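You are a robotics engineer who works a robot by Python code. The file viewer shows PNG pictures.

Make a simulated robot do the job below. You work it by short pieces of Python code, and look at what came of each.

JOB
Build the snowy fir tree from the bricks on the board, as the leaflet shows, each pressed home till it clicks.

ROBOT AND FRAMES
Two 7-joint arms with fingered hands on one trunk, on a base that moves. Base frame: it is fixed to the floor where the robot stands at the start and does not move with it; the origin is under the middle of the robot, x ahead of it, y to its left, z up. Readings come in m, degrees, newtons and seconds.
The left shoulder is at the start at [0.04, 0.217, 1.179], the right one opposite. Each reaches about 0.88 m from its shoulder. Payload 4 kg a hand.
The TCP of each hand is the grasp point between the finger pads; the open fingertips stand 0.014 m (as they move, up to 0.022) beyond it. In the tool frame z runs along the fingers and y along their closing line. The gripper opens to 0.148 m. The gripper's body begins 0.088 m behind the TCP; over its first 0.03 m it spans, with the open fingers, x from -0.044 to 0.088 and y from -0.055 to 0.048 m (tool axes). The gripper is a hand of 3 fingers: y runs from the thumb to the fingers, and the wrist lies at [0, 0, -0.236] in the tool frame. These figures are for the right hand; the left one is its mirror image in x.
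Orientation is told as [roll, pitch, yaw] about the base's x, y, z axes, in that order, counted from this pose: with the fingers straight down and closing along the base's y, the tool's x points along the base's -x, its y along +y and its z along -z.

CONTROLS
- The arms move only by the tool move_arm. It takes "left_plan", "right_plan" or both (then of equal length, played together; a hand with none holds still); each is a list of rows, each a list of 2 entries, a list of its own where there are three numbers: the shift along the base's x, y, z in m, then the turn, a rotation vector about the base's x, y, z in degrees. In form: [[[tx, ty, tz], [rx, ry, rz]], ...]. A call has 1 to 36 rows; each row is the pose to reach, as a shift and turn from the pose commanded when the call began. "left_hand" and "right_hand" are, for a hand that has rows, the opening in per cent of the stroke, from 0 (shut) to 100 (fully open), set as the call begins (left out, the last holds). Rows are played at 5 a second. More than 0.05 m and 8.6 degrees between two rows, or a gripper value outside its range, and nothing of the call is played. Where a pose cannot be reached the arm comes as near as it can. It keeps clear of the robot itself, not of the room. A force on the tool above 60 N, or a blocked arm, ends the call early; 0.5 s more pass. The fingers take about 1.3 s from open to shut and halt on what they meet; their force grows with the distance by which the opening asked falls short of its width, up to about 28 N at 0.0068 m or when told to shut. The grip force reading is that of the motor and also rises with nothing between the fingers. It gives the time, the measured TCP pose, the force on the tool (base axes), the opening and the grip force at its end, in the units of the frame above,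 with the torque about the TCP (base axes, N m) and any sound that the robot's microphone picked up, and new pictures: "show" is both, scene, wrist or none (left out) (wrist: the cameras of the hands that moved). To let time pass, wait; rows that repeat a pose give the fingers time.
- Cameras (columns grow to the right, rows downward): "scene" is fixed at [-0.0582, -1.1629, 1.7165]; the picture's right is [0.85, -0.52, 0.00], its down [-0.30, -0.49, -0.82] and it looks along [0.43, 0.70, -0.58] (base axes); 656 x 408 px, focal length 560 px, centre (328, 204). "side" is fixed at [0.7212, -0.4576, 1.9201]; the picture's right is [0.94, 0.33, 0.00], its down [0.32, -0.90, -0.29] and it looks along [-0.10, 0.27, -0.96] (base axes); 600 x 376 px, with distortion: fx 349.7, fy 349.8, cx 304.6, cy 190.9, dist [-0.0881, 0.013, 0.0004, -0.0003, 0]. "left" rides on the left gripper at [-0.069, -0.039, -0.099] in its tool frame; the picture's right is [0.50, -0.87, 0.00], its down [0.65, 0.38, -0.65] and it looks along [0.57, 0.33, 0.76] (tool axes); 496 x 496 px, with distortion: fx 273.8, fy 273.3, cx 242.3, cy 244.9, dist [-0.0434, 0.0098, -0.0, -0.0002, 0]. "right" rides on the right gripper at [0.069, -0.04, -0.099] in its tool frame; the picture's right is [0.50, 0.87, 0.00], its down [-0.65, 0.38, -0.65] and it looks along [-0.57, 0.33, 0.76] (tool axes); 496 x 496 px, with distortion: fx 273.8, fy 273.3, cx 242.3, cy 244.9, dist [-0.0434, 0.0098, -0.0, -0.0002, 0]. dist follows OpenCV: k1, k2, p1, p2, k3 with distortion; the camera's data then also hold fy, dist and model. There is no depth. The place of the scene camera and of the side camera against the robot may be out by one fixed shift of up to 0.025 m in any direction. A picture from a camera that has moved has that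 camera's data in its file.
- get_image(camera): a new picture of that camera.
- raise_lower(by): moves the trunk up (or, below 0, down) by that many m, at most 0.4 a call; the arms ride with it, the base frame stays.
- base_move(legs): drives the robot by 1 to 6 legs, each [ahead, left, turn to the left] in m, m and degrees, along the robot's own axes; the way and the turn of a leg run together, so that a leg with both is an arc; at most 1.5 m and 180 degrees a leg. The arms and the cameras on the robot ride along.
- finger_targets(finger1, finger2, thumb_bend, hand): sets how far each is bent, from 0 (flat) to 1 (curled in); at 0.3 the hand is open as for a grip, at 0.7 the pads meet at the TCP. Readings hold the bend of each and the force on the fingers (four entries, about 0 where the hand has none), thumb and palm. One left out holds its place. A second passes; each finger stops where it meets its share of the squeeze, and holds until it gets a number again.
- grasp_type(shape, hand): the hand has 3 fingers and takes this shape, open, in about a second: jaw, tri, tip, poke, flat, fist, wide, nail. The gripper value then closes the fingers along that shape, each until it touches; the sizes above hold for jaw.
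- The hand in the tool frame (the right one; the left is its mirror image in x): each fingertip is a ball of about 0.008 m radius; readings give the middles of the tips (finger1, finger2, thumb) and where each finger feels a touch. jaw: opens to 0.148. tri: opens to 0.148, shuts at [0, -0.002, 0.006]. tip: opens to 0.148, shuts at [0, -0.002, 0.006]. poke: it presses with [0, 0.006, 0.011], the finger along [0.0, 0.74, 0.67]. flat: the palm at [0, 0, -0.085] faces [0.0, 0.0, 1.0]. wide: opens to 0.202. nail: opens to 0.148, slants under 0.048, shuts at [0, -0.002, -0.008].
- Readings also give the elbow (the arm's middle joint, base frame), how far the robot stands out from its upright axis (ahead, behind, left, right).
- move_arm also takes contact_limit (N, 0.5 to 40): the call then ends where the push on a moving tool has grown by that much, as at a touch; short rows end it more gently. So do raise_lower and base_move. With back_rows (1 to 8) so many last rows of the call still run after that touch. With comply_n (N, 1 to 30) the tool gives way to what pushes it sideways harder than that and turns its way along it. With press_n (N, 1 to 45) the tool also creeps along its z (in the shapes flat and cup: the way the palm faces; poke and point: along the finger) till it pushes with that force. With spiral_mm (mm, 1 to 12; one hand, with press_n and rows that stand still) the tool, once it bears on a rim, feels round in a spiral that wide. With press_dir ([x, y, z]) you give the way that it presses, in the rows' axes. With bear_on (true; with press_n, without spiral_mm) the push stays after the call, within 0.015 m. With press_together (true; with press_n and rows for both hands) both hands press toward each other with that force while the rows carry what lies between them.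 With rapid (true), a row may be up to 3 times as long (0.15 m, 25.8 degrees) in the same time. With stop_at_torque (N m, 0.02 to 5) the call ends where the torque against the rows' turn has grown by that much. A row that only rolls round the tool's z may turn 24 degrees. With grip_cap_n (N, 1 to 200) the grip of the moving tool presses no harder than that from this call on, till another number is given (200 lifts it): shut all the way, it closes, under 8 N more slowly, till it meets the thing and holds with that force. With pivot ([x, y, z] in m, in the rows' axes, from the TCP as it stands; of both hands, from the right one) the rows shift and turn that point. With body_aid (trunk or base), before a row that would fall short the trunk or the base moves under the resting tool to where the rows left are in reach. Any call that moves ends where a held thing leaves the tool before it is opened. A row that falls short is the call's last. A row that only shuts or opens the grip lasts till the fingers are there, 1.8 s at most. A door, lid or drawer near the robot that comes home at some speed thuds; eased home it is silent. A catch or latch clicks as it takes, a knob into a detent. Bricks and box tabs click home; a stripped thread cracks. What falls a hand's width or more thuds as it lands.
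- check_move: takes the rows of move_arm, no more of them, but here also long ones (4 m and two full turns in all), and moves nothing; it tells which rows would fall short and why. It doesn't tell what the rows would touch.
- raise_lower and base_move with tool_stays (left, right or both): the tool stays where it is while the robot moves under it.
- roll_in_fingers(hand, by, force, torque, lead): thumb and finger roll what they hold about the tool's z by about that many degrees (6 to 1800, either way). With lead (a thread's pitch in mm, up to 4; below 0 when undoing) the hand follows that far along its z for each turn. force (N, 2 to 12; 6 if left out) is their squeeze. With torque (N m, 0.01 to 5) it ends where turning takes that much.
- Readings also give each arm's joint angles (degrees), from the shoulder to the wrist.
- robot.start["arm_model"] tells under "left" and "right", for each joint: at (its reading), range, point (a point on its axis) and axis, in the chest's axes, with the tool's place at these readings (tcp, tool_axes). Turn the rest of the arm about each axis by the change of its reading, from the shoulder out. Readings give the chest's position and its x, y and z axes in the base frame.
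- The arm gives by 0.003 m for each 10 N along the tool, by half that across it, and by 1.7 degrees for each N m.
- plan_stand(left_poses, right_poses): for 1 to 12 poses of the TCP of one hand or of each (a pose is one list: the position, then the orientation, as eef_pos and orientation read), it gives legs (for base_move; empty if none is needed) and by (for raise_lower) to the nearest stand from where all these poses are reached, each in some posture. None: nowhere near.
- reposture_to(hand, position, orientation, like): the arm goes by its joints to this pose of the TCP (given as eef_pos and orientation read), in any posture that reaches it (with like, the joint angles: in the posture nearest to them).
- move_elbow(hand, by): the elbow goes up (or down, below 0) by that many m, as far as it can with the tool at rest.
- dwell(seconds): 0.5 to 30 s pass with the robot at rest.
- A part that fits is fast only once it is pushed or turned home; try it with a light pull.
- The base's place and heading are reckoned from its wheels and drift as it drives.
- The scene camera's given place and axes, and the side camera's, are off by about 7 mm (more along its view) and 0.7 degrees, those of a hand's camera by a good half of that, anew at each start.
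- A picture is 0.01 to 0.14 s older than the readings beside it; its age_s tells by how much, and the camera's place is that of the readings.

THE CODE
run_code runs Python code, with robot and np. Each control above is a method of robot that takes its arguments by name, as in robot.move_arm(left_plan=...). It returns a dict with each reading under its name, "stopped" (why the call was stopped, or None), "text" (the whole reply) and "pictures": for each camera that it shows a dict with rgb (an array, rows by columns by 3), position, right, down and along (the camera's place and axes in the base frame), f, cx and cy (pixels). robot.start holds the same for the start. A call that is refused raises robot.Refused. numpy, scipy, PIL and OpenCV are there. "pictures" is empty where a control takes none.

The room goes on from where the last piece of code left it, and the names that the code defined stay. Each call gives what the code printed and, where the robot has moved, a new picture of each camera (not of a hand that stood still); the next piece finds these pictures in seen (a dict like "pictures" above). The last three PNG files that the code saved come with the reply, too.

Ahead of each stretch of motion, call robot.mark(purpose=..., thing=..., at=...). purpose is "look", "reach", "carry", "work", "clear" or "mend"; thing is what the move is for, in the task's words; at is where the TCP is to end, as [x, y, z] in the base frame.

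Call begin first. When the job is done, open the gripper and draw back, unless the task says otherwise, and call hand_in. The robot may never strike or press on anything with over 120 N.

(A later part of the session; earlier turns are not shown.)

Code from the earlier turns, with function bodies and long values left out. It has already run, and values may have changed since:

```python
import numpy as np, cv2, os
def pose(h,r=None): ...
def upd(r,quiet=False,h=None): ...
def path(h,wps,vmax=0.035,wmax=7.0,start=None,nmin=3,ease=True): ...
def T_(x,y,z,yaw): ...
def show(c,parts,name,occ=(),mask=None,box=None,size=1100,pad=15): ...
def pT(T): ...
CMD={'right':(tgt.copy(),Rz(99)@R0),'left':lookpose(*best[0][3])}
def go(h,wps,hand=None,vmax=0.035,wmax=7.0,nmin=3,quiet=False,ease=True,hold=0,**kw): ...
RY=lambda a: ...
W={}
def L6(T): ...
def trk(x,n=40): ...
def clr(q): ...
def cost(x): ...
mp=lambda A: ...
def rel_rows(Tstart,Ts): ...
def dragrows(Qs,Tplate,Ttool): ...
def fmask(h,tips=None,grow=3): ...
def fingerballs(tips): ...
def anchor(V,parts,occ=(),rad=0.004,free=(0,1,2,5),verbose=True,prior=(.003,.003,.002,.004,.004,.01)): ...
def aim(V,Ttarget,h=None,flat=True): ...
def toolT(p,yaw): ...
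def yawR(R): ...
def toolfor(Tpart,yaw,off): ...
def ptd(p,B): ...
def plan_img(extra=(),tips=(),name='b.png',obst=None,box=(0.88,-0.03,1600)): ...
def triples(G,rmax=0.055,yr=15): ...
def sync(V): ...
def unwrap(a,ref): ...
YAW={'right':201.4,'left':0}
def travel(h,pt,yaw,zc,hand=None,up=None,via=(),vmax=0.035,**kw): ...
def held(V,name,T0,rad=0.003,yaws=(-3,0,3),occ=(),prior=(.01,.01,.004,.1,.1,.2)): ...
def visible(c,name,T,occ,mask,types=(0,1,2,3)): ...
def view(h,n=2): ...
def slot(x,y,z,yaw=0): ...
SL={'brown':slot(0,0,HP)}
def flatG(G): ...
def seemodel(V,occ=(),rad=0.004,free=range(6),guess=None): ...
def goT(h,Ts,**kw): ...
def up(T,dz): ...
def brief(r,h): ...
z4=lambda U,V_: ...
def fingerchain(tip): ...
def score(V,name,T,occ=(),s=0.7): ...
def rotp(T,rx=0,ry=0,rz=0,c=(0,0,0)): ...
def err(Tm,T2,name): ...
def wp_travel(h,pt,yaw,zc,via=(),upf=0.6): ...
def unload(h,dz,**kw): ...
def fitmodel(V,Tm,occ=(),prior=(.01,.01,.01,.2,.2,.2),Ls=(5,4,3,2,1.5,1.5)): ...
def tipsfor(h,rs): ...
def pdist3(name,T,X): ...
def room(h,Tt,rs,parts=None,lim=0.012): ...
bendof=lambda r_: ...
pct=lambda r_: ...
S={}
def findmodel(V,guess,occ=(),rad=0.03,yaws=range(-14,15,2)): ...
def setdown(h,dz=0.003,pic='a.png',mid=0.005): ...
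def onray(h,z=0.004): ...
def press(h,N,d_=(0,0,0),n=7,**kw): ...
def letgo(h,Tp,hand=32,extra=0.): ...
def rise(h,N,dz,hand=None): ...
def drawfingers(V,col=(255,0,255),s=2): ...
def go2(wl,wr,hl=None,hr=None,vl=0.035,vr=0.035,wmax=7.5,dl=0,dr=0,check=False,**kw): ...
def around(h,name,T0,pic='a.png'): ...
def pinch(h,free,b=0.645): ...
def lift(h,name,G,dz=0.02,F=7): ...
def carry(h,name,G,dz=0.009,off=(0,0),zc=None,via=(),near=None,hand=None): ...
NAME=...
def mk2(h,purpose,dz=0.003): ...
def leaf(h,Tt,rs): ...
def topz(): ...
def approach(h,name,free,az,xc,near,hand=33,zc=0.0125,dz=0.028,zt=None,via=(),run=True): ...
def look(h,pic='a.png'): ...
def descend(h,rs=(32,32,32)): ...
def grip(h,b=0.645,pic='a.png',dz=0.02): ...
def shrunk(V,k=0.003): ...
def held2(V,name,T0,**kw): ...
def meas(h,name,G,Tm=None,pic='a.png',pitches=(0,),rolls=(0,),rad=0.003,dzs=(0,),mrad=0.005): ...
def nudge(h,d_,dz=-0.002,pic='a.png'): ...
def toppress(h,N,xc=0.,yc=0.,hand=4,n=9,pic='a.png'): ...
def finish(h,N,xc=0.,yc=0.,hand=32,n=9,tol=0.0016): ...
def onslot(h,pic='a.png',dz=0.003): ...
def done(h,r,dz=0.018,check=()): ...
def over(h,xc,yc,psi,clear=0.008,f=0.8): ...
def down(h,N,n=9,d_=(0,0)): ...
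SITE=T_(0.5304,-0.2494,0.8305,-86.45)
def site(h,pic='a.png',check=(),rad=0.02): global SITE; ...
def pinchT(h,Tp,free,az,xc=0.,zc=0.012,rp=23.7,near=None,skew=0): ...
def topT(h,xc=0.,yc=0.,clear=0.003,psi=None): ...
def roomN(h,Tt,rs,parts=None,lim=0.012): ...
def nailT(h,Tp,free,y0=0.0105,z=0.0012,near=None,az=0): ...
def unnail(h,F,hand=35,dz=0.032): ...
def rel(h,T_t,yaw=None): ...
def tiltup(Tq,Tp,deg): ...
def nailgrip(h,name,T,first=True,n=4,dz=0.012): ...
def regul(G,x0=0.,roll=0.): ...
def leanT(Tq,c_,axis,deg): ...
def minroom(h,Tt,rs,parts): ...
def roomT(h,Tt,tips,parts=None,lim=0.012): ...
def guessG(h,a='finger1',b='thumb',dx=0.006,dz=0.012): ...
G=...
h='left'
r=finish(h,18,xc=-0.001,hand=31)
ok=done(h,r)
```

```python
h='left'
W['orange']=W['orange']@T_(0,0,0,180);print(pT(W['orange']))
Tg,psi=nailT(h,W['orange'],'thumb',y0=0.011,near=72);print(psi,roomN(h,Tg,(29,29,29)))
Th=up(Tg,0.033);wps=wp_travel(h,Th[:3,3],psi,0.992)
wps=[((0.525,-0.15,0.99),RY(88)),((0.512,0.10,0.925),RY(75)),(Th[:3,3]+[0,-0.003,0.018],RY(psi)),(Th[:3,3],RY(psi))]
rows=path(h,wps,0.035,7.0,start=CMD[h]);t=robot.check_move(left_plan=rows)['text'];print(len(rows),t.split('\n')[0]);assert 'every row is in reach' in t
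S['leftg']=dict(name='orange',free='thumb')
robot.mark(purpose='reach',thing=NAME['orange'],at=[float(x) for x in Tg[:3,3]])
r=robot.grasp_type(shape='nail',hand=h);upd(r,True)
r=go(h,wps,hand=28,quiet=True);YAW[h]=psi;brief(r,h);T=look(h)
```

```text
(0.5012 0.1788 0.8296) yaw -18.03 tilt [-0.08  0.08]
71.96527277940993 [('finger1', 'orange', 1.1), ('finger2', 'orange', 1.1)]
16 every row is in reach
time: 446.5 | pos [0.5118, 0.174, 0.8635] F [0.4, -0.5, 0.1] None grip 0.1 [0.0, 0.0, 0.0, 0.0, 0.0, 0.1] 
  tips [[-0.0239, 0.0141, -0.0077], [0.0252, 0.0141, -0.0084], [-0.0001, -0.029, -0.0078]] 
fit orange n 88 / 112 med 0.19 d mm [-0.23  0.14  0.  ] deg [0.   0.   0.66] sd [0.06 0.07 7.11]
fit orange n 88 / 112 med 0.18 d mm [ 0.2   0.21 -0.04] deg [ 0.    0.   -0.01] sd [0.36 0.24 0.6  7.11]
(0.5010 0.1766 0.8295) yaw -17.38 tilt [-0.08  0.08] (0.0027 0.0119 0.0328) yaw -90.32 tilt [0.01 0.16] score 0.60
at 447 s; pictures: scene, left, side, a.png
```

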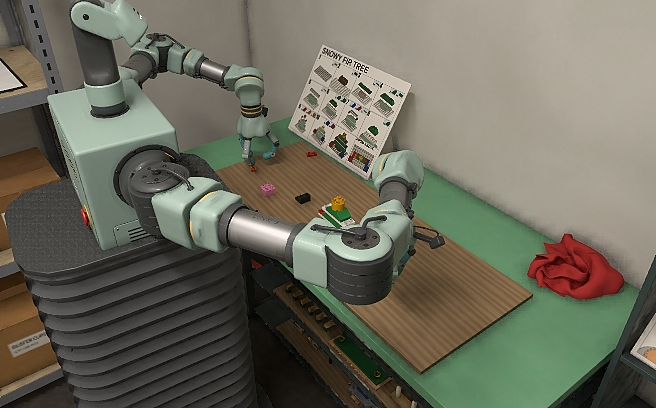

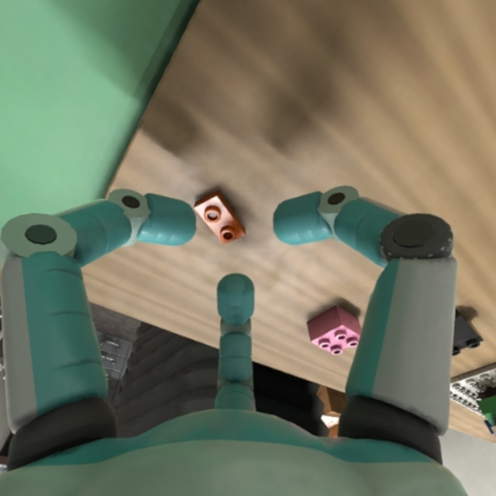

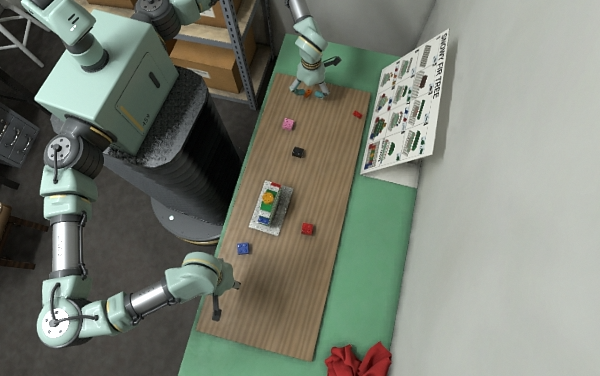

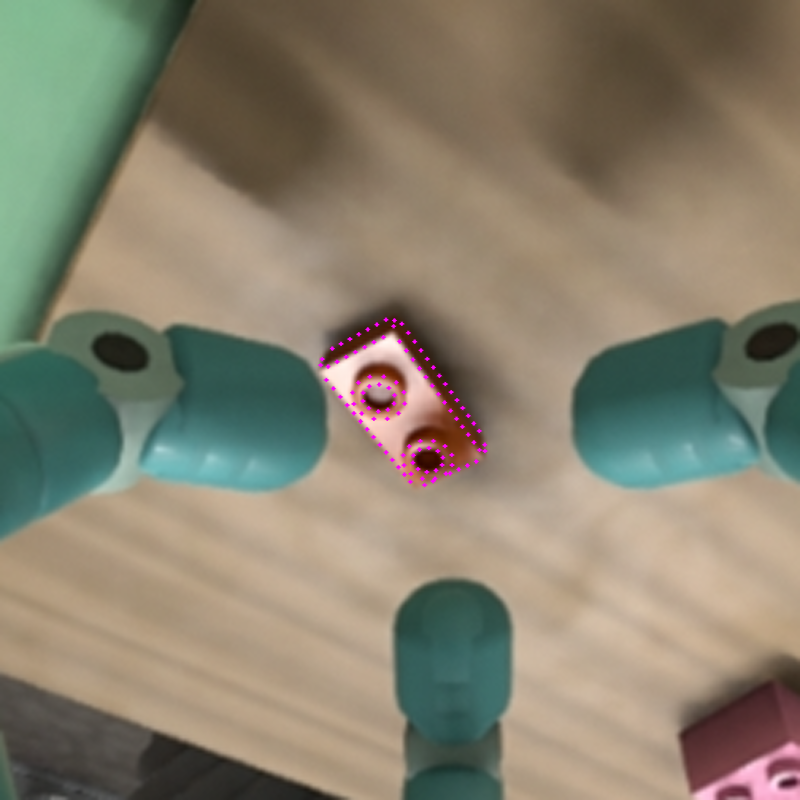

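```python
h='left'
Tg,psi=nailT(h,T,'thumb',y0=0.011,z=0.0028,near=72);dz=CMD[h][0][2]-Tg[2,3]
r=goT(h,[up(Tg,dz*0.65),up(Tg,0.004)],vmax=0.011,quiet=True) if False else goT(h,[up(Tg,dz*0.65),Tg],vmax=0.011,quiet=True,contact_limit=3);YAW[h]=psi;brief(r,h)
V,T=around(h,'orange',T)
```

```text
time: 448.4 | pos [0.5096, 0.1721, 0.8343] F [-0.1, -0.5, 0.3] None grip 0.0 [0.0, 0.0, 0.1, 0.1, 0.0, 0.0] 
  tips [[-0.0239, 0.0141, -0.0077], [0.0252, 0.0141, -0.0084], [-0.0001, -0.029, -0.0078]] 
fit orange n 83 / 96 med 0.13 d mm [-0.25 -0.22 -0.01] deg [ 0.   0.  -0.1] sd [0.33 0.25 0.45 5.51]
(0.5005 0.1769 0.8295) yaw -17.49 tilt [-0.08  0.08] (-0.0005 0.0104 0.0039) yaw -90.24 tilt [-0.02 -0.01] 0.69
[[-3.6, 23.4, 11.6], [-3.8, -25.7, 12.3], [39.4, -0.6, 11.7]]
at 448 s; pictures: scene, left, side, a.png
```

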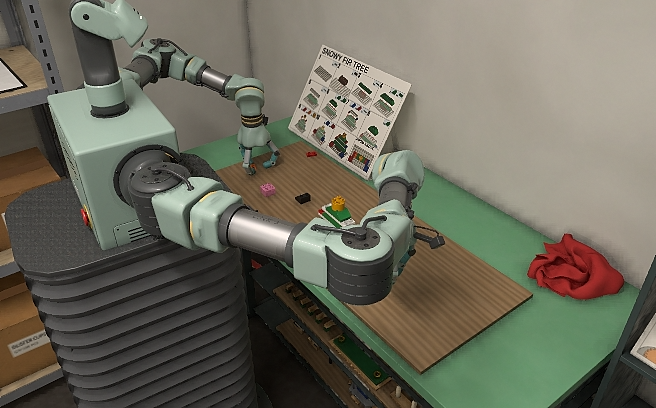

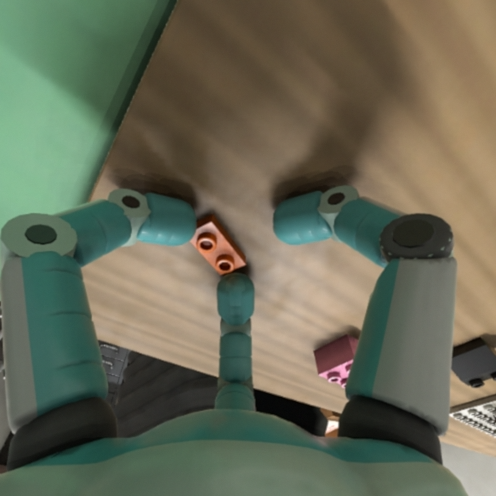

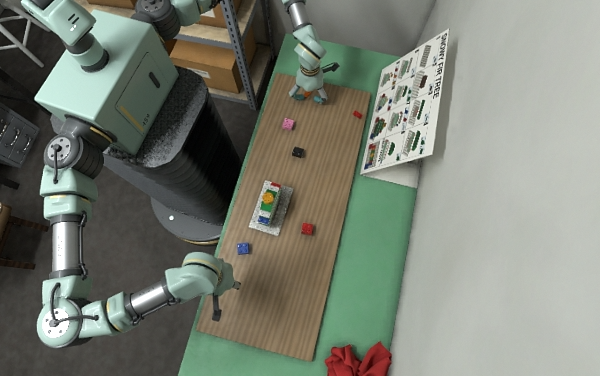

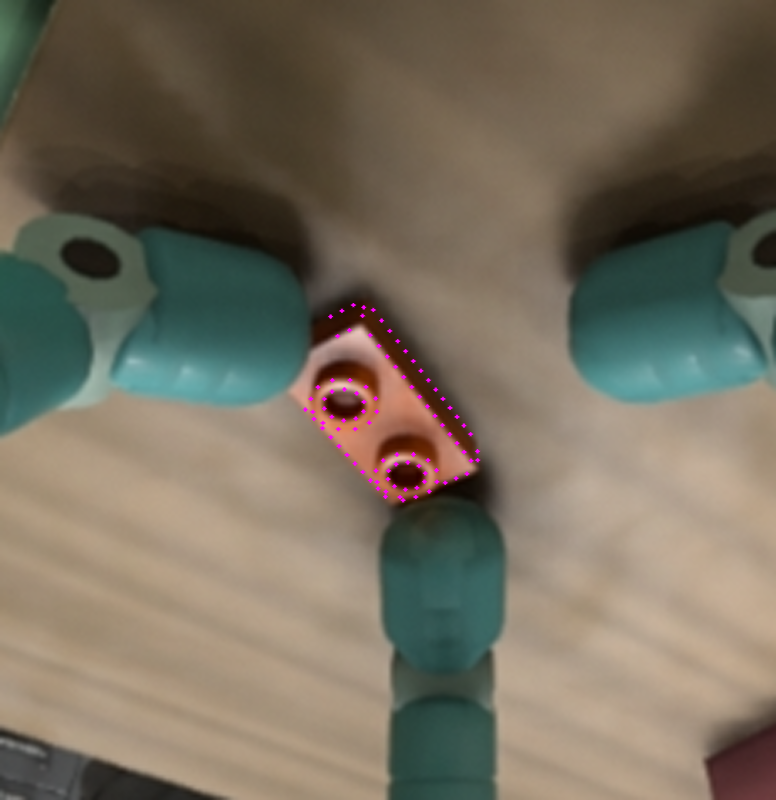

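```python
h='left'
G=nailgrip(h,'orange',T)
```

```text
time: 449.3 | pos [0.5097, 0.1717, 0.8315] F [-1.6, 1.2, 2.0] [0.38, 0.35, 0.86] grip 0.1 [1.9, 0.6, 0.0, 0.0, 0.4, 0.0] 
  tips [[-0.0243, 0.0137, -0.0073], [0.0252, 0.0141, -0.0084], [-0.0001, -0.029, -0.0078]] [[-0.0208, 0.0127, 0.0003], [0.0204, 0.0128, 0.0001], [0.0008, -0.0294, 0.0001]]
time: 450.7 | pos [0.5113, 0.172, 0.8314] F [1.6, -0.9, 2.9] [0.29, 0.13, 2.48] grip 0.1 [0.2, 0.3, 0.0, 0.0, 2.9, 0.0] 
  tips [[-0.024, 0.0138, -0.0092], [0.0229, 0.0133, -0.0078], [-0.0002, -0.0172, -0.0076]] [None, [0.0156, 0.0133, -0.0043], [-0.0004, -0.0172, -0.0008]]
[np.float64(0.67)]
orange (0.5013 0.1761 0.8309) yaw -17.11 tilt [-0.68 -0.56] | in tool (-0.0001 0.0100 0.0004) yaw -90.64 tilt [0.83 0.45]
tips on part [[-3.5, 24.0, 9.3], [-3.5, -22.9, 8.5], [27.2, -0.1, 7.8]]
time: 452.2 | pos [0.5101, 0.1716, 0.8429] F [-0.4, -0.2, -0.3] None grip 0.1 [0.2, 0.1, 0.1, 0.1, 0.0, 0.0] 
  tips [[-0.024, 0.0138, -0.0092], [0.0229, 0.0133, -0.0078], [-0.0002, -0.0072, -0.0078]] 
[np.float64(0.66), np.float64(0.66), np.float64(0.66), np.float64(0.66), np.float64(0.26)]
orange (0.4989 0.1752 0.8392) yaw -16.28 tilt [ 5.4 -2.1] | in tool (0.0008 0.0115 0.0026) yaw -91.51 tilt [ 0.38 -5.77]
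tips on part [[-2.9, 25.0, 11.3], [-3.4, -21.9, 10.3], [17.5, 0.6, 12.2]]
at 452 s; pictures: scene, left, side, a.png
```

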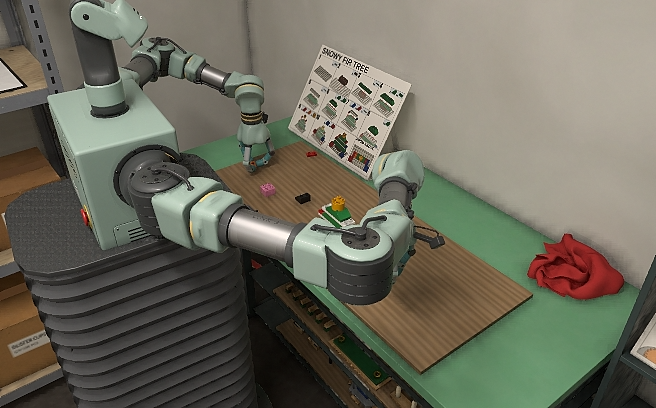

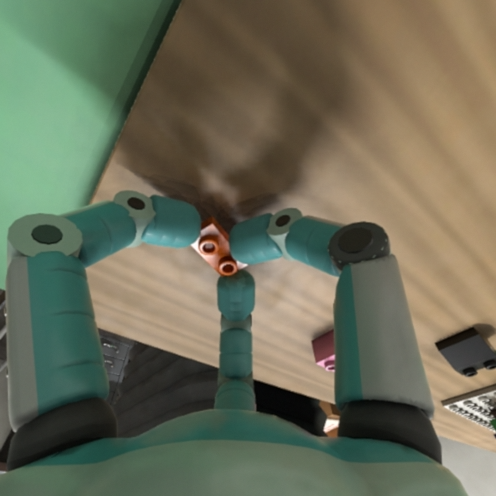

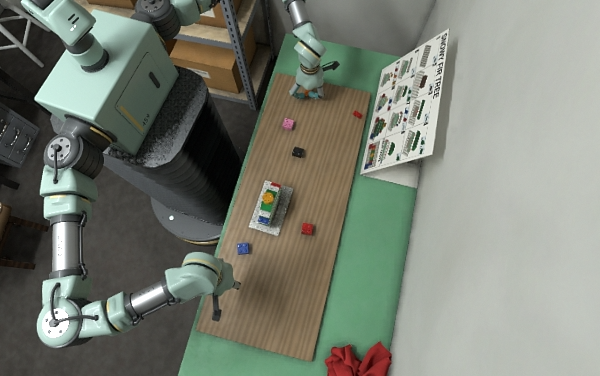

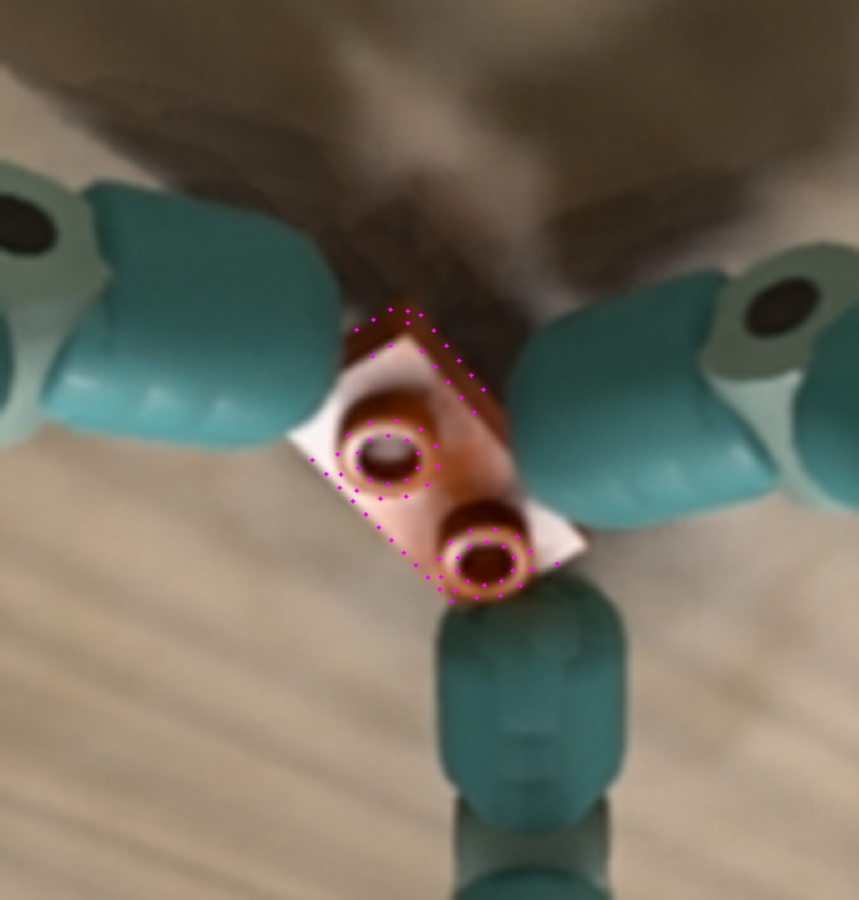

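```python
h='left'
r=robot.get_image(camera='left');print([l for l in r['text'].split('\n') if l.startswith(('left_','time'))])
V=view(h);T,G=held2(V,'orange',V['Tt']@G,pitches=(-10,0,10),dzs=(0,-0.004,-0.008),rad=0.004)
show(V,[('orange',T)],'a.png',mask=V['mask'],pad=60,size=900)
```

```text
[]
[np.float64(0.67), np.float64(0.67), np.float64(0.66), np.float64(0.66), np.float64(0.66)]
orange (0.5000 0.1753 0.8392) yaw -16.06 tilt [ 5.14 -2.69] | in tool (0.0004 0.0104 0.0027) yaw -91.73 tilt [ 1.03 -5.7 ]
tips on part [[-3.8, 24.8, 11.0], [-4.6, -22.1, 10.5], [16.5, 0.4, 12.2]]
at 452 s; pictures: a.png
```

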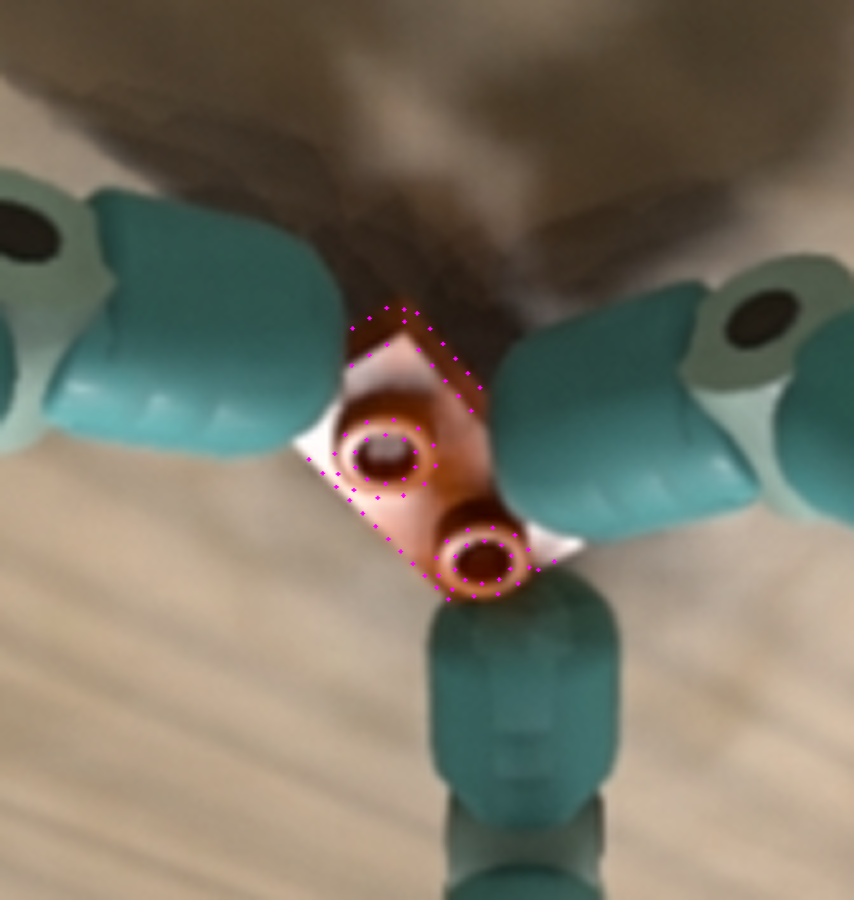

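```python
h='left'
r=robot.dwell(seconds=0.5);upd(r,True);brief(r,h)
V=view(h);T,G=held2(V,'orange',V['Tt']@G,pitches=(-10,0,10),dzs=(0,-0.004),rad=0.003)
show(V,[('orange',T)],'a.png',mask=V['mask'],pad=60,size=900)
```

```text
time: 452.9 | pos [0.5099, 0.1718, 0.8427] F [0.2, -0.1, 0.1] [0.01, 0.16, -0.02] grip 5.2 [4.0, 4.6, 0.1, 0.0, 2.6, 0.1] 
  tips [[-0.0228, 0.012, -0.008], [0.0209, 0.011, -0.0081], [0.0006, -0.005, -0.0087]] [[-0.0169, 0.0124, -0.0005], [0.0139, 0.0133, -0.0015], [0.0048, -0.0003, -0.0026]]
[np.float64(0.64), np.float64(0.64), np.float64(0.63), np.float64(0.63), np.float64(0.63)]
orange (0.5005 0.1753 0.8383) yaw -15.25 tilt [ 6.55 -0.85] | in tool (0.0003 0.0098 0.0034) yaw -92.52 tilt [-1.16 -6.46]
tips on part [[-2.5, 23.0, 11.5], [-3.4, -20.7, 10.9], [13.3, -1.2, 13.7]]
at 453 s; pictures: scene, side, a.png
```

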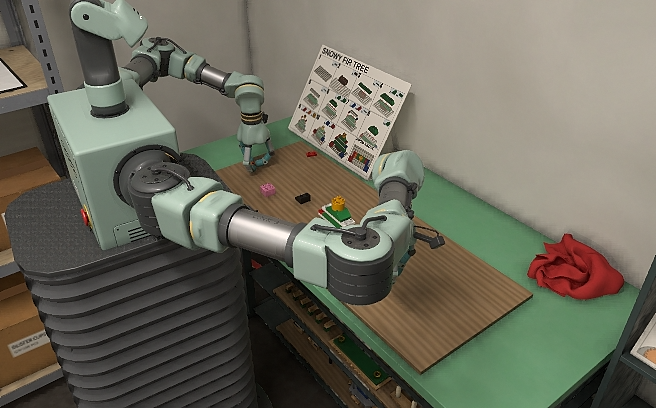

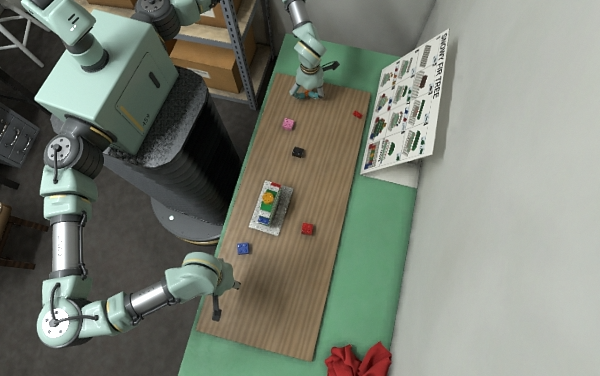

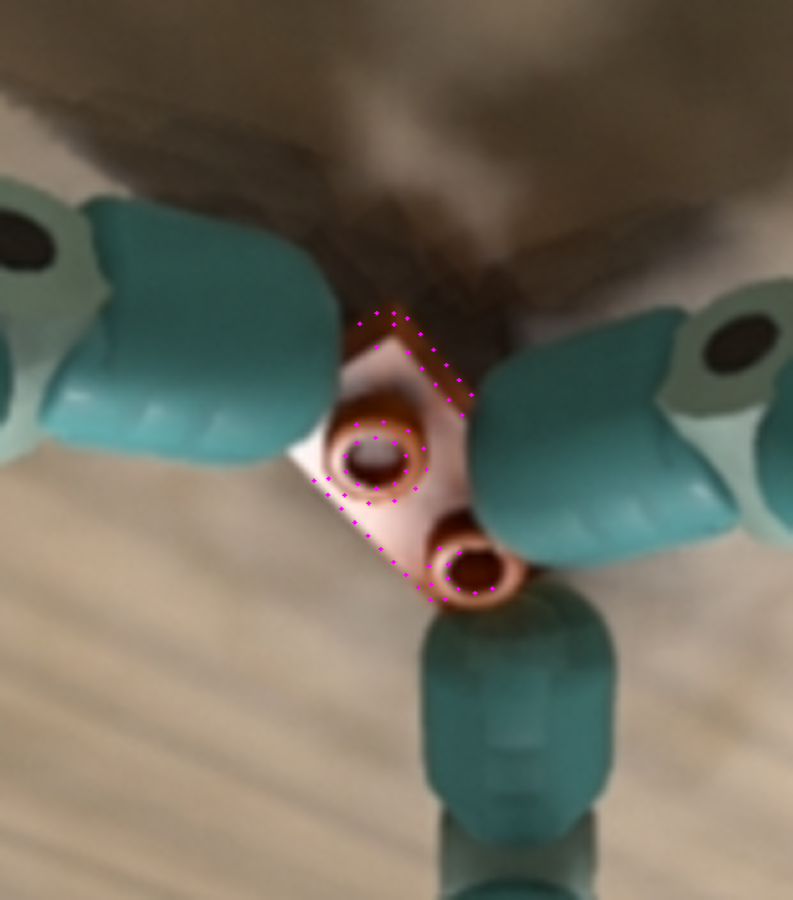

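```python
h='left';S['_h']=h;G=regul(G,0.0004);print(pT(G))
Tt=SITE@T_(0,0,0.0022,0)@SL['orange']@np.linalg.inv(G);print(roomT(h,Tt,np.array(r[h+'_fingertips'])))
r=carry(h,'orange',G,dz=0.009,off=(-0.005,0),near=183,zc=0.955)
s=meas(h,'orange',G,pitches=(-10,0,10),mrad=0.006)
```

```text
(0.0004 0.0100 0.0038) yaw -92.53 tilt [ 0.   -6.46]
[('finger1', 'slopeE', 9.6), ('finger1', 'w26', 4.2), ('finger1', 'slopeA', 1.1), ('finger2', 'slopeE', 8.6), ('finger2', 'w26', 2.7), ('finger2', 'slopeA', -0.1), ('thumb', 'w26', 5.6)]
21 rows, yaw 72 -> 180 zc 0.955 every row is in reach
time: 458.1 | pos [0.5275, -0.1976, 0.9296] F [-0.3, -0.1, 0.1] None grip 5.0 [4.7, 5.6, 0.0, 0.0, 2.6, 0.1] 
  tips [[-0.0217, 0.0119, -0.0088], [0.022, 0.0113, -0.0077], [0.0006, -0.005, -0.0087]] [[-0.0161, 0.014, -0.0005], [0.0152, 0.0125, -0.0006], [0.0038, -0.0004, -0.0018]]
fit base n 1162 / 1263 med 0.28 d mm [-0.81 -0.26  0.51] deg [-0.04  0.14 -0.23] sd [0.05 0.04 0.09 0.79 0.72 0.69]
model (0.5316 -0.2516 0.8310) yaw -87.57 tilt [0.14 0.04]
[np.float64(0.75), np.float64(0.75), np.float64(0.75)]
orange (0.5280 -0.2067 0.9251) yaw 94.60 tilt [-2.52  1.46] | in tool (0.0006 0.0102 0.0037) yaw -94.34 tilt [-2.47 -8.  ]
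tips on part [[-1.8, 21.9, 13.1], [-4.3, -21.6, 10.2], [13.2, -1.6, 14.4]]
off slot (0.0050 0.0019 0.0109) yaw 2.16 tilt [1.54 2.6 ]
at 458 s; pictures: scene, left, side, a.png
```

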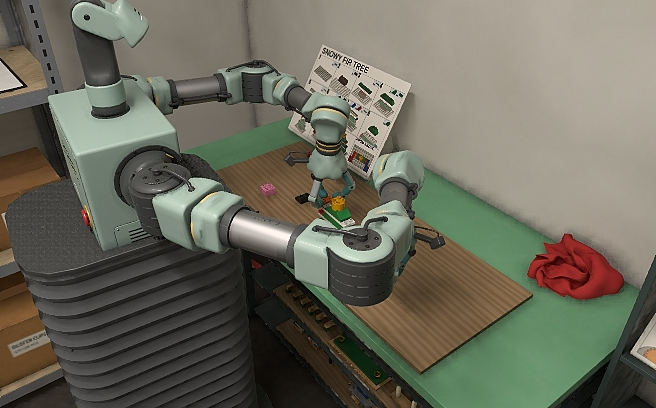

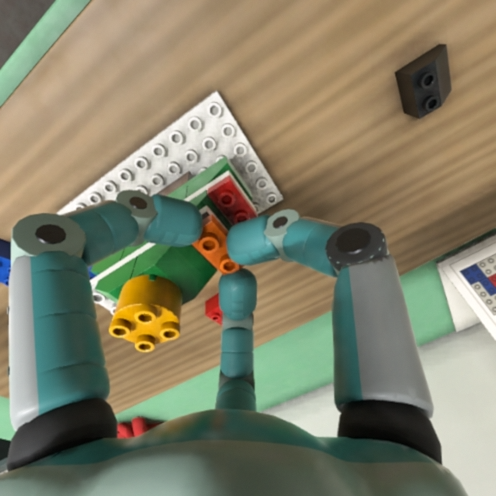

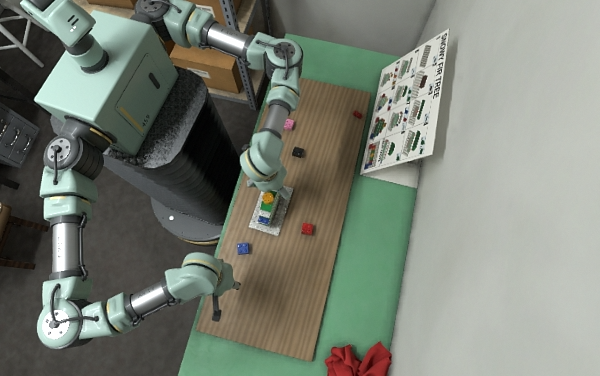

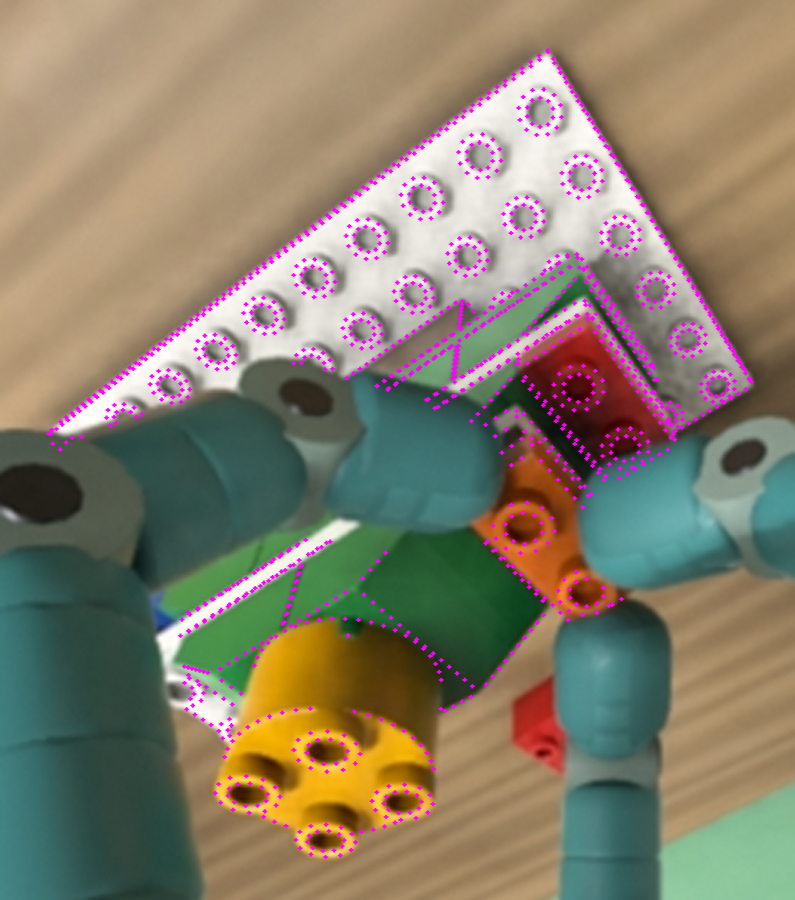

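```python
h='left';S['_h']=h;s['G']=regul(s['G'],0.0005,);print(pT(s['G']))
mk2(h,'carry');s=setdown(h,dz=0.0022)
onray(h,0.003)
```

```text
(0.0005 0.0104 0.0041) yaw -94.35 tilt [ 0. -8.]
time: 459.6 | pos [0.5305, -0.2028, 0.9224] F [-0.2, -0.7, 2.6] None grip 5.0 [5.7, 6.1, 0.1, 0.0, 2.5, 0.0] 
  tips [[-0.0227, 0.0121, -0.0083], [0.0209, 0.0121, -0.0076], [0.0006, -0.005, -0.0087]] [[-0.0176, 0.0131, -0.0013], [0.0148, 0.0128, -0.0013], [0.0028, 0.0015, -0.0025]]
fit base n 1138 / 1228 med 0.24 d mm [0.18 0.29 0.55] deg [0.02 0.01 0.01] sd [0.05 0.03 0.08 0.76 0.7  0.67]
model (0.5310 -0.2511 0.8316) yaw -87.56 tilt [0.15 0.01]
[np.float64(0.76)]
orange (0.5285 -0.2107 0.9185) yaw 90.25 tilt [-1.25  0.18] | in tool (0.0002 0.0102 0.0034) yaw -92.12 tilt [-1.71 -7.95]
tips on part [[-2.7, 22.6, 12.0], [-4.2, -20.9, 10.0], [13.3, -1.3, 14.0]]
off slot (0.0005 0.0009 0.0037) yaw -2.19 tilt [0.22 1.39]
on ray [0.13 0.45 3.  ]
at 460 s; pictures: scene, left, side, a.png
```

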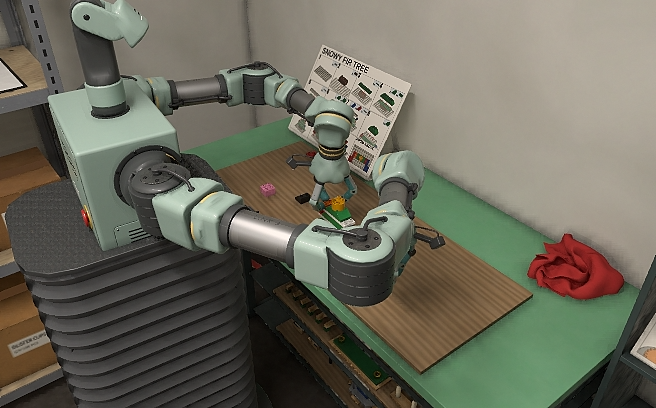

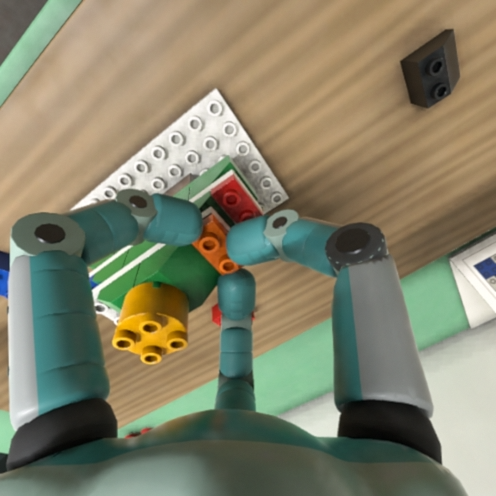

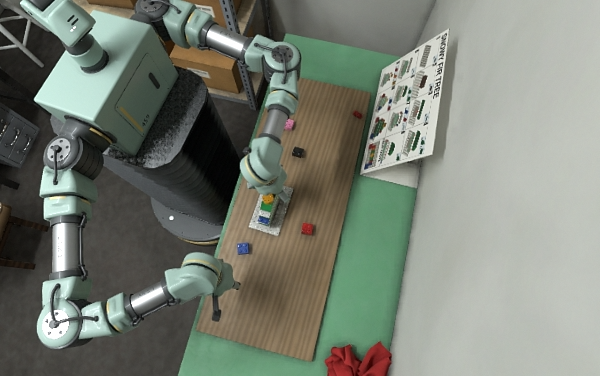

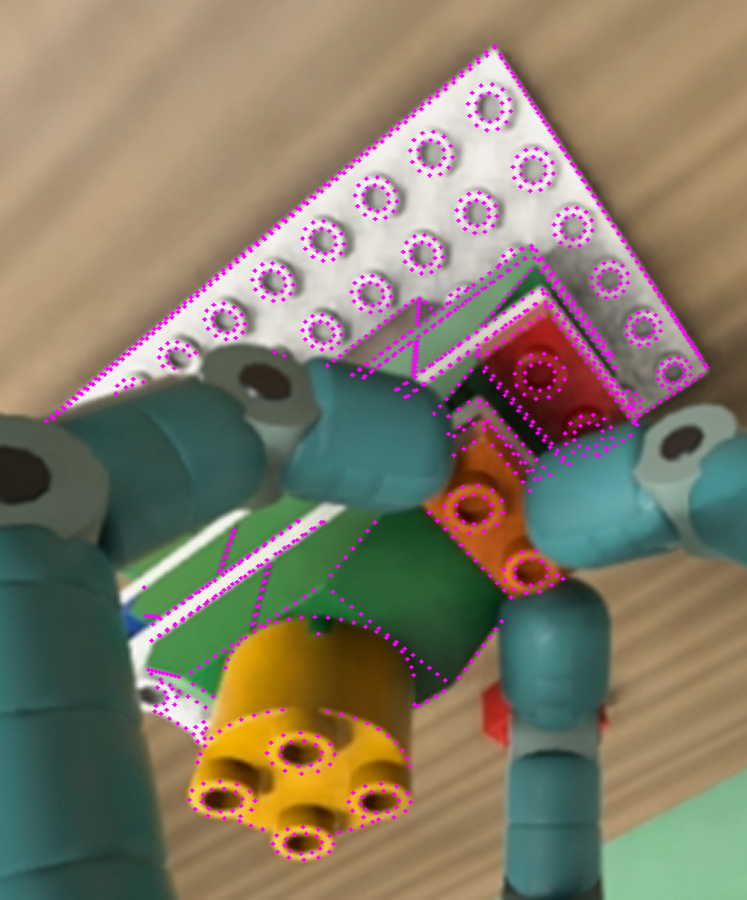

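```python
h='left';mk2(h,'work',0.0)
r=robot.move_arm(left_plan=[[[0,0,0],[0,0,1.6]]]*5,press_n=10,press_dir=[0,0,-1]);upd(r,True);brief(r,h);CMD[h]=pose(h)
s=meas(h,'orange',s['G'],Tm=s['Tm'],rad=0.002,mrad=0.003,dzs=(0,0.002))
```

```text
time: 461.0 | pos [0.5306, -0.2009, 0.9216] F [-0.1, 0.1, 8.6] [0.05, 0.52, 8.7] grip 5.5 [6.6, 8.1, 0.0, 0.1, 5.8, 0.0] 
  tips [[-0.0232, 0.0111, -0.0075], [0.0216, 0.012, -0.008], [-0.0005, -0.005, -0.0096]] [[-0.0169, 0.0123, -0.0018], [0.0153, 0.0144, -0.0017], [0.0007, 0.0009, -0.0036]]
fit base n 1078 / 1172 med 0.25 d mm [ 0.36 -0.45 -1.92] deg [-0.1   0.07  0.15] sd [0.05 0.04 0.09 0.8  0.76 0.72]
model (0.5305 -0.2513 0.8296) yaw -87.40 tilt [0.22 0.12]
[np.float64(0.75), np.float64(0.74)]
orange (0.5271 -0.2104 0.9173) yaw 90.18 tilt [-0.12  2.4 ] | in tool (-0.0010 0.0098 0.0013) yaw -90.51 tilt [ -0.21 -10.12]
tips on part [[-2.6, 22.2, 8.5], [-4.0, -22.6, 8.7], [12.7, -0.7, 13.3]]
off slot (0.0009 0.0018 0.0045) yaw -2.42 tilt [2.29 0.24]
at 461 s; pictures: scene, side, a.png
```

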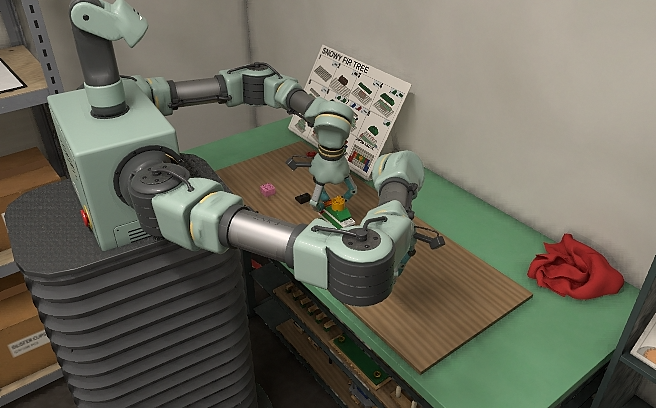

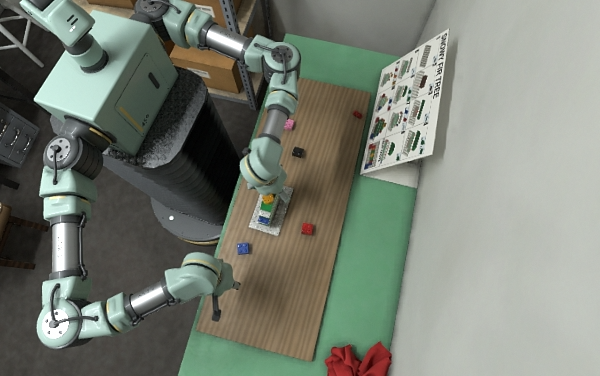

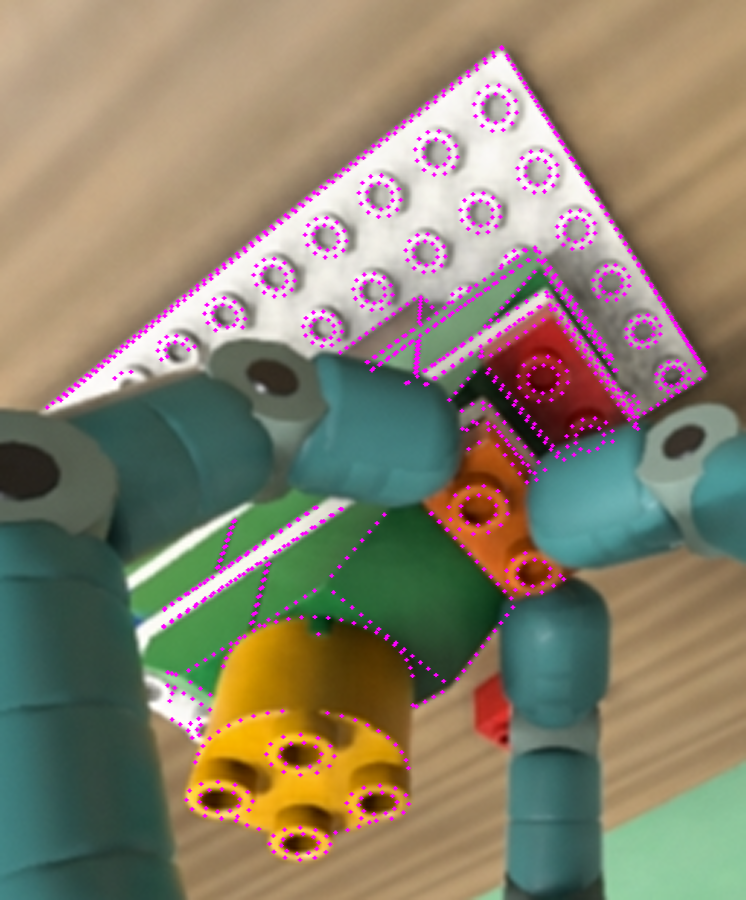

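```python
h='left'
r=press(h,13,n=5)
s=meas(h,'orange',s['G'],Tm=s['Tm'],rad=0.002,mrad=0.003,dzs=(0,0.002));onray(h,0.0)
```

```text
time: 462.3 | pos [0.5298, -0.2001, 0.9158] F [0.0, 1.2, 10.7] [0.0, 1.56, 7.69] grip 4.9 [8.9, 6.0, 0.0, 0.0, 7.0, 0.0] 
  tips [[-0.0228, 0.0119, -0.0093], [0.0206, 0.0098, -0.0095], [-0.0001, -0.0049, -0.0098]] [[-0.0164, 0.0119, -0.0054], [0.015, 0.0108, -0.0084], [0.0008, 0.0021, -0.0069]]
fit base n 1083 / 1176 med 0.23 d mm [ 0.13 -0.18  0.41] deg [ 0.08 -0.03  0.12] sd [0.05 0.03 0.08 0.81 0.75 0.69]
model (0.5308 -0.2524 0.8301) yaw -87.28 tilt [0.19 0.04]
[np.float64(0.7), np.float64(0.7)]
orange (0.5289 -0.2125 0.9147) yaw 92.87 tilt [-0.42  8.2 ] | in tool (-0.0002 0.0110 -0.0007) yaw -93.27 tilt [ -0.63 -15.97]
tips on part [[-2.0, 22.6, 8.2], [-2.4, -20.8, 8.5], [12.7, -1.0, 13.1]]
off slot (-0.0001 0.0003 0.0015) yaw 0.13 tilt [8.19 0.22]
on ray [-0.76 -0.76  0.  ]
at 462 s; pictures: scene, left, side, a.png
```

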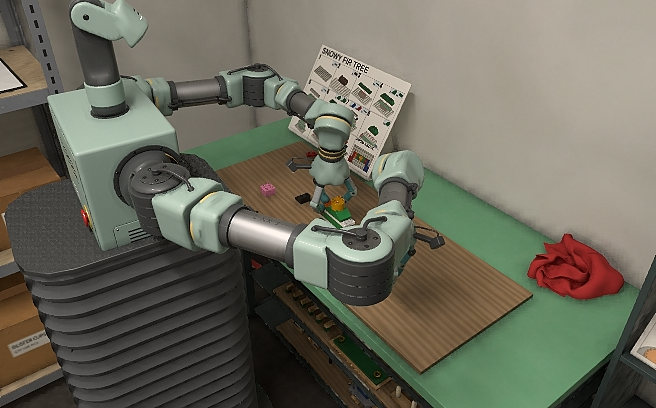

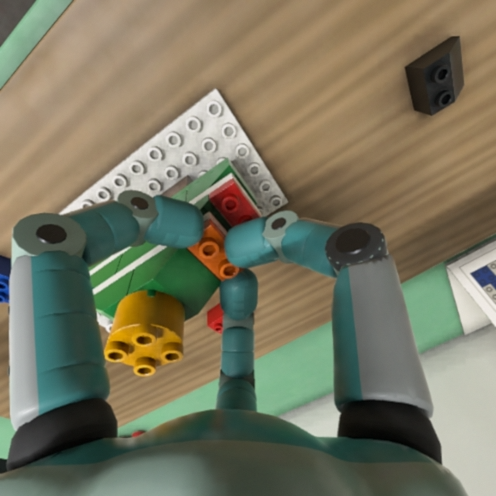

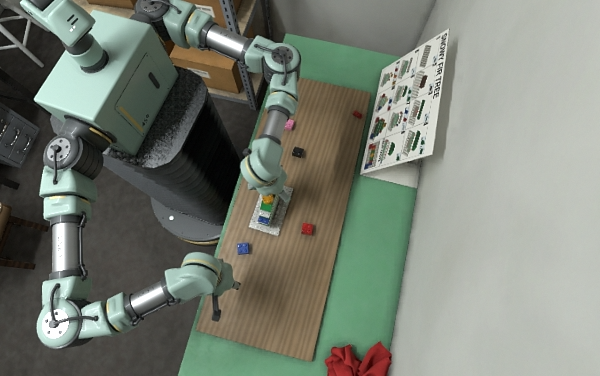

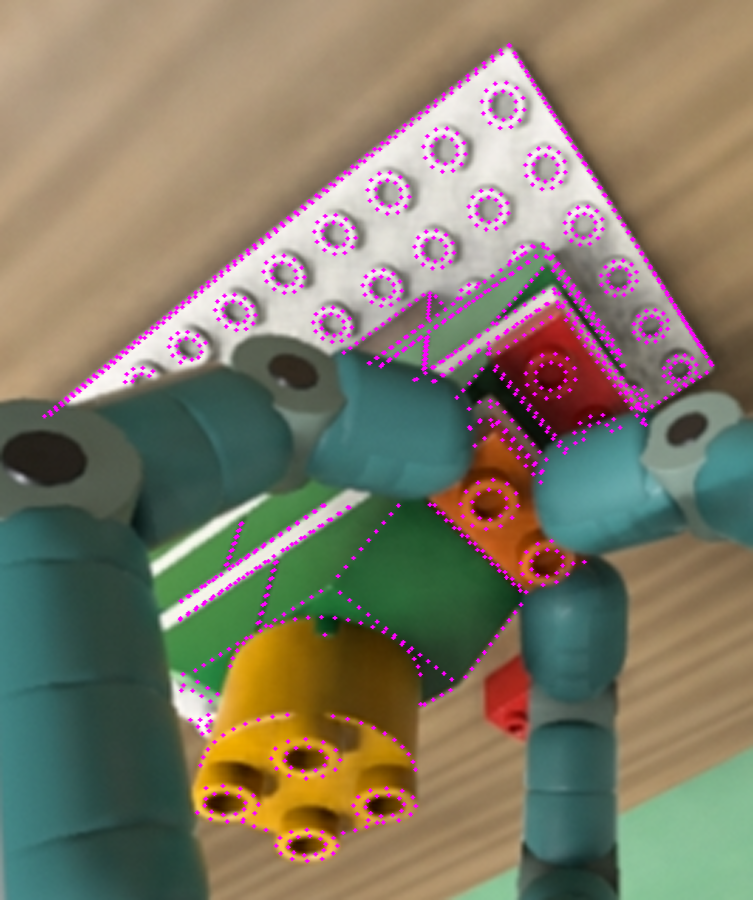

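```python
h='left';Ts=s['Tm']@SL['orange'];ax=-Ts[:3,1];pv=(Ts[:3,3]+[0,0,0.006]-pose(h)[0])
rows=[[[0,0,0],list(map(float,ax*a))] for a in(1.5,3,4.5,5,5,5)]
r=robot.move_arm(left_plan=rows,pivot=list(map(float,pv)),press_n=14,press_dir=[0,0,-1]);upd(r,True);brief(r,h);CMD[h]=pose(h)
s=meas(h,'orange',s['G'],Tm=s['Tm'],rad=0.002,mrad=0.003,pitches=(-5,0,5),dzs=(0,0.002));onray(h,0.0)
```

```text
time: 463.8 | pos [0.5298, -0.2005, 0.9161] F [0.8, 2.4, 14.3] [0.21, 1.91, 13.73] grip 4.9 [12.5, 9.4, 0.1, 0.0, 7.3, 0.0] 
  tips [[-0.0226, 0.0106, -0.0086], [0.0206, 0.0098, -0.0095], [-0.0004, -0.0043, -0.0099]] [[-0.0164, 0.0119, -0.0043], [0.015, 0.0114, -0.0063], [-0.0008, 0.0008, -0.0065]]
fit base n 1006 / 1077 med 0.28 d mm [-0.16  0.69  0.31] deg [0.1  0.05 0.17] sd [0.05 0.04 0.09 0.76 0.79 0.77]
model (0.5308 -0.2516 0.8304) yaw -87.11 tilt [ 0.24 -0.07]
[np.float64(0.77), np.float64(0.77), np.float64(0.77), np.float64(0.77), np.float64(0.77)]
orange (0.5285 -0.2117 0.9151) yaw 92.78 tilt [0.15 6.26] | in tool (-0.0005 0.0105 -0.0014) yaw -92.90 tilt [ -0.3  -18.44]
tips on part [[-1.3, 22.2, 6.9], [-2.9, -21.0, 7.8], [11.3, -0.7, 12.8]]
off slot (0.0000 0.0006 0.0015) yaw -0.14 tilt [ 6.32 -0.24]
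on ray [-0.52 -0.48  0.  ]
at 464 s; pictures: scene, left, side, a.png
```

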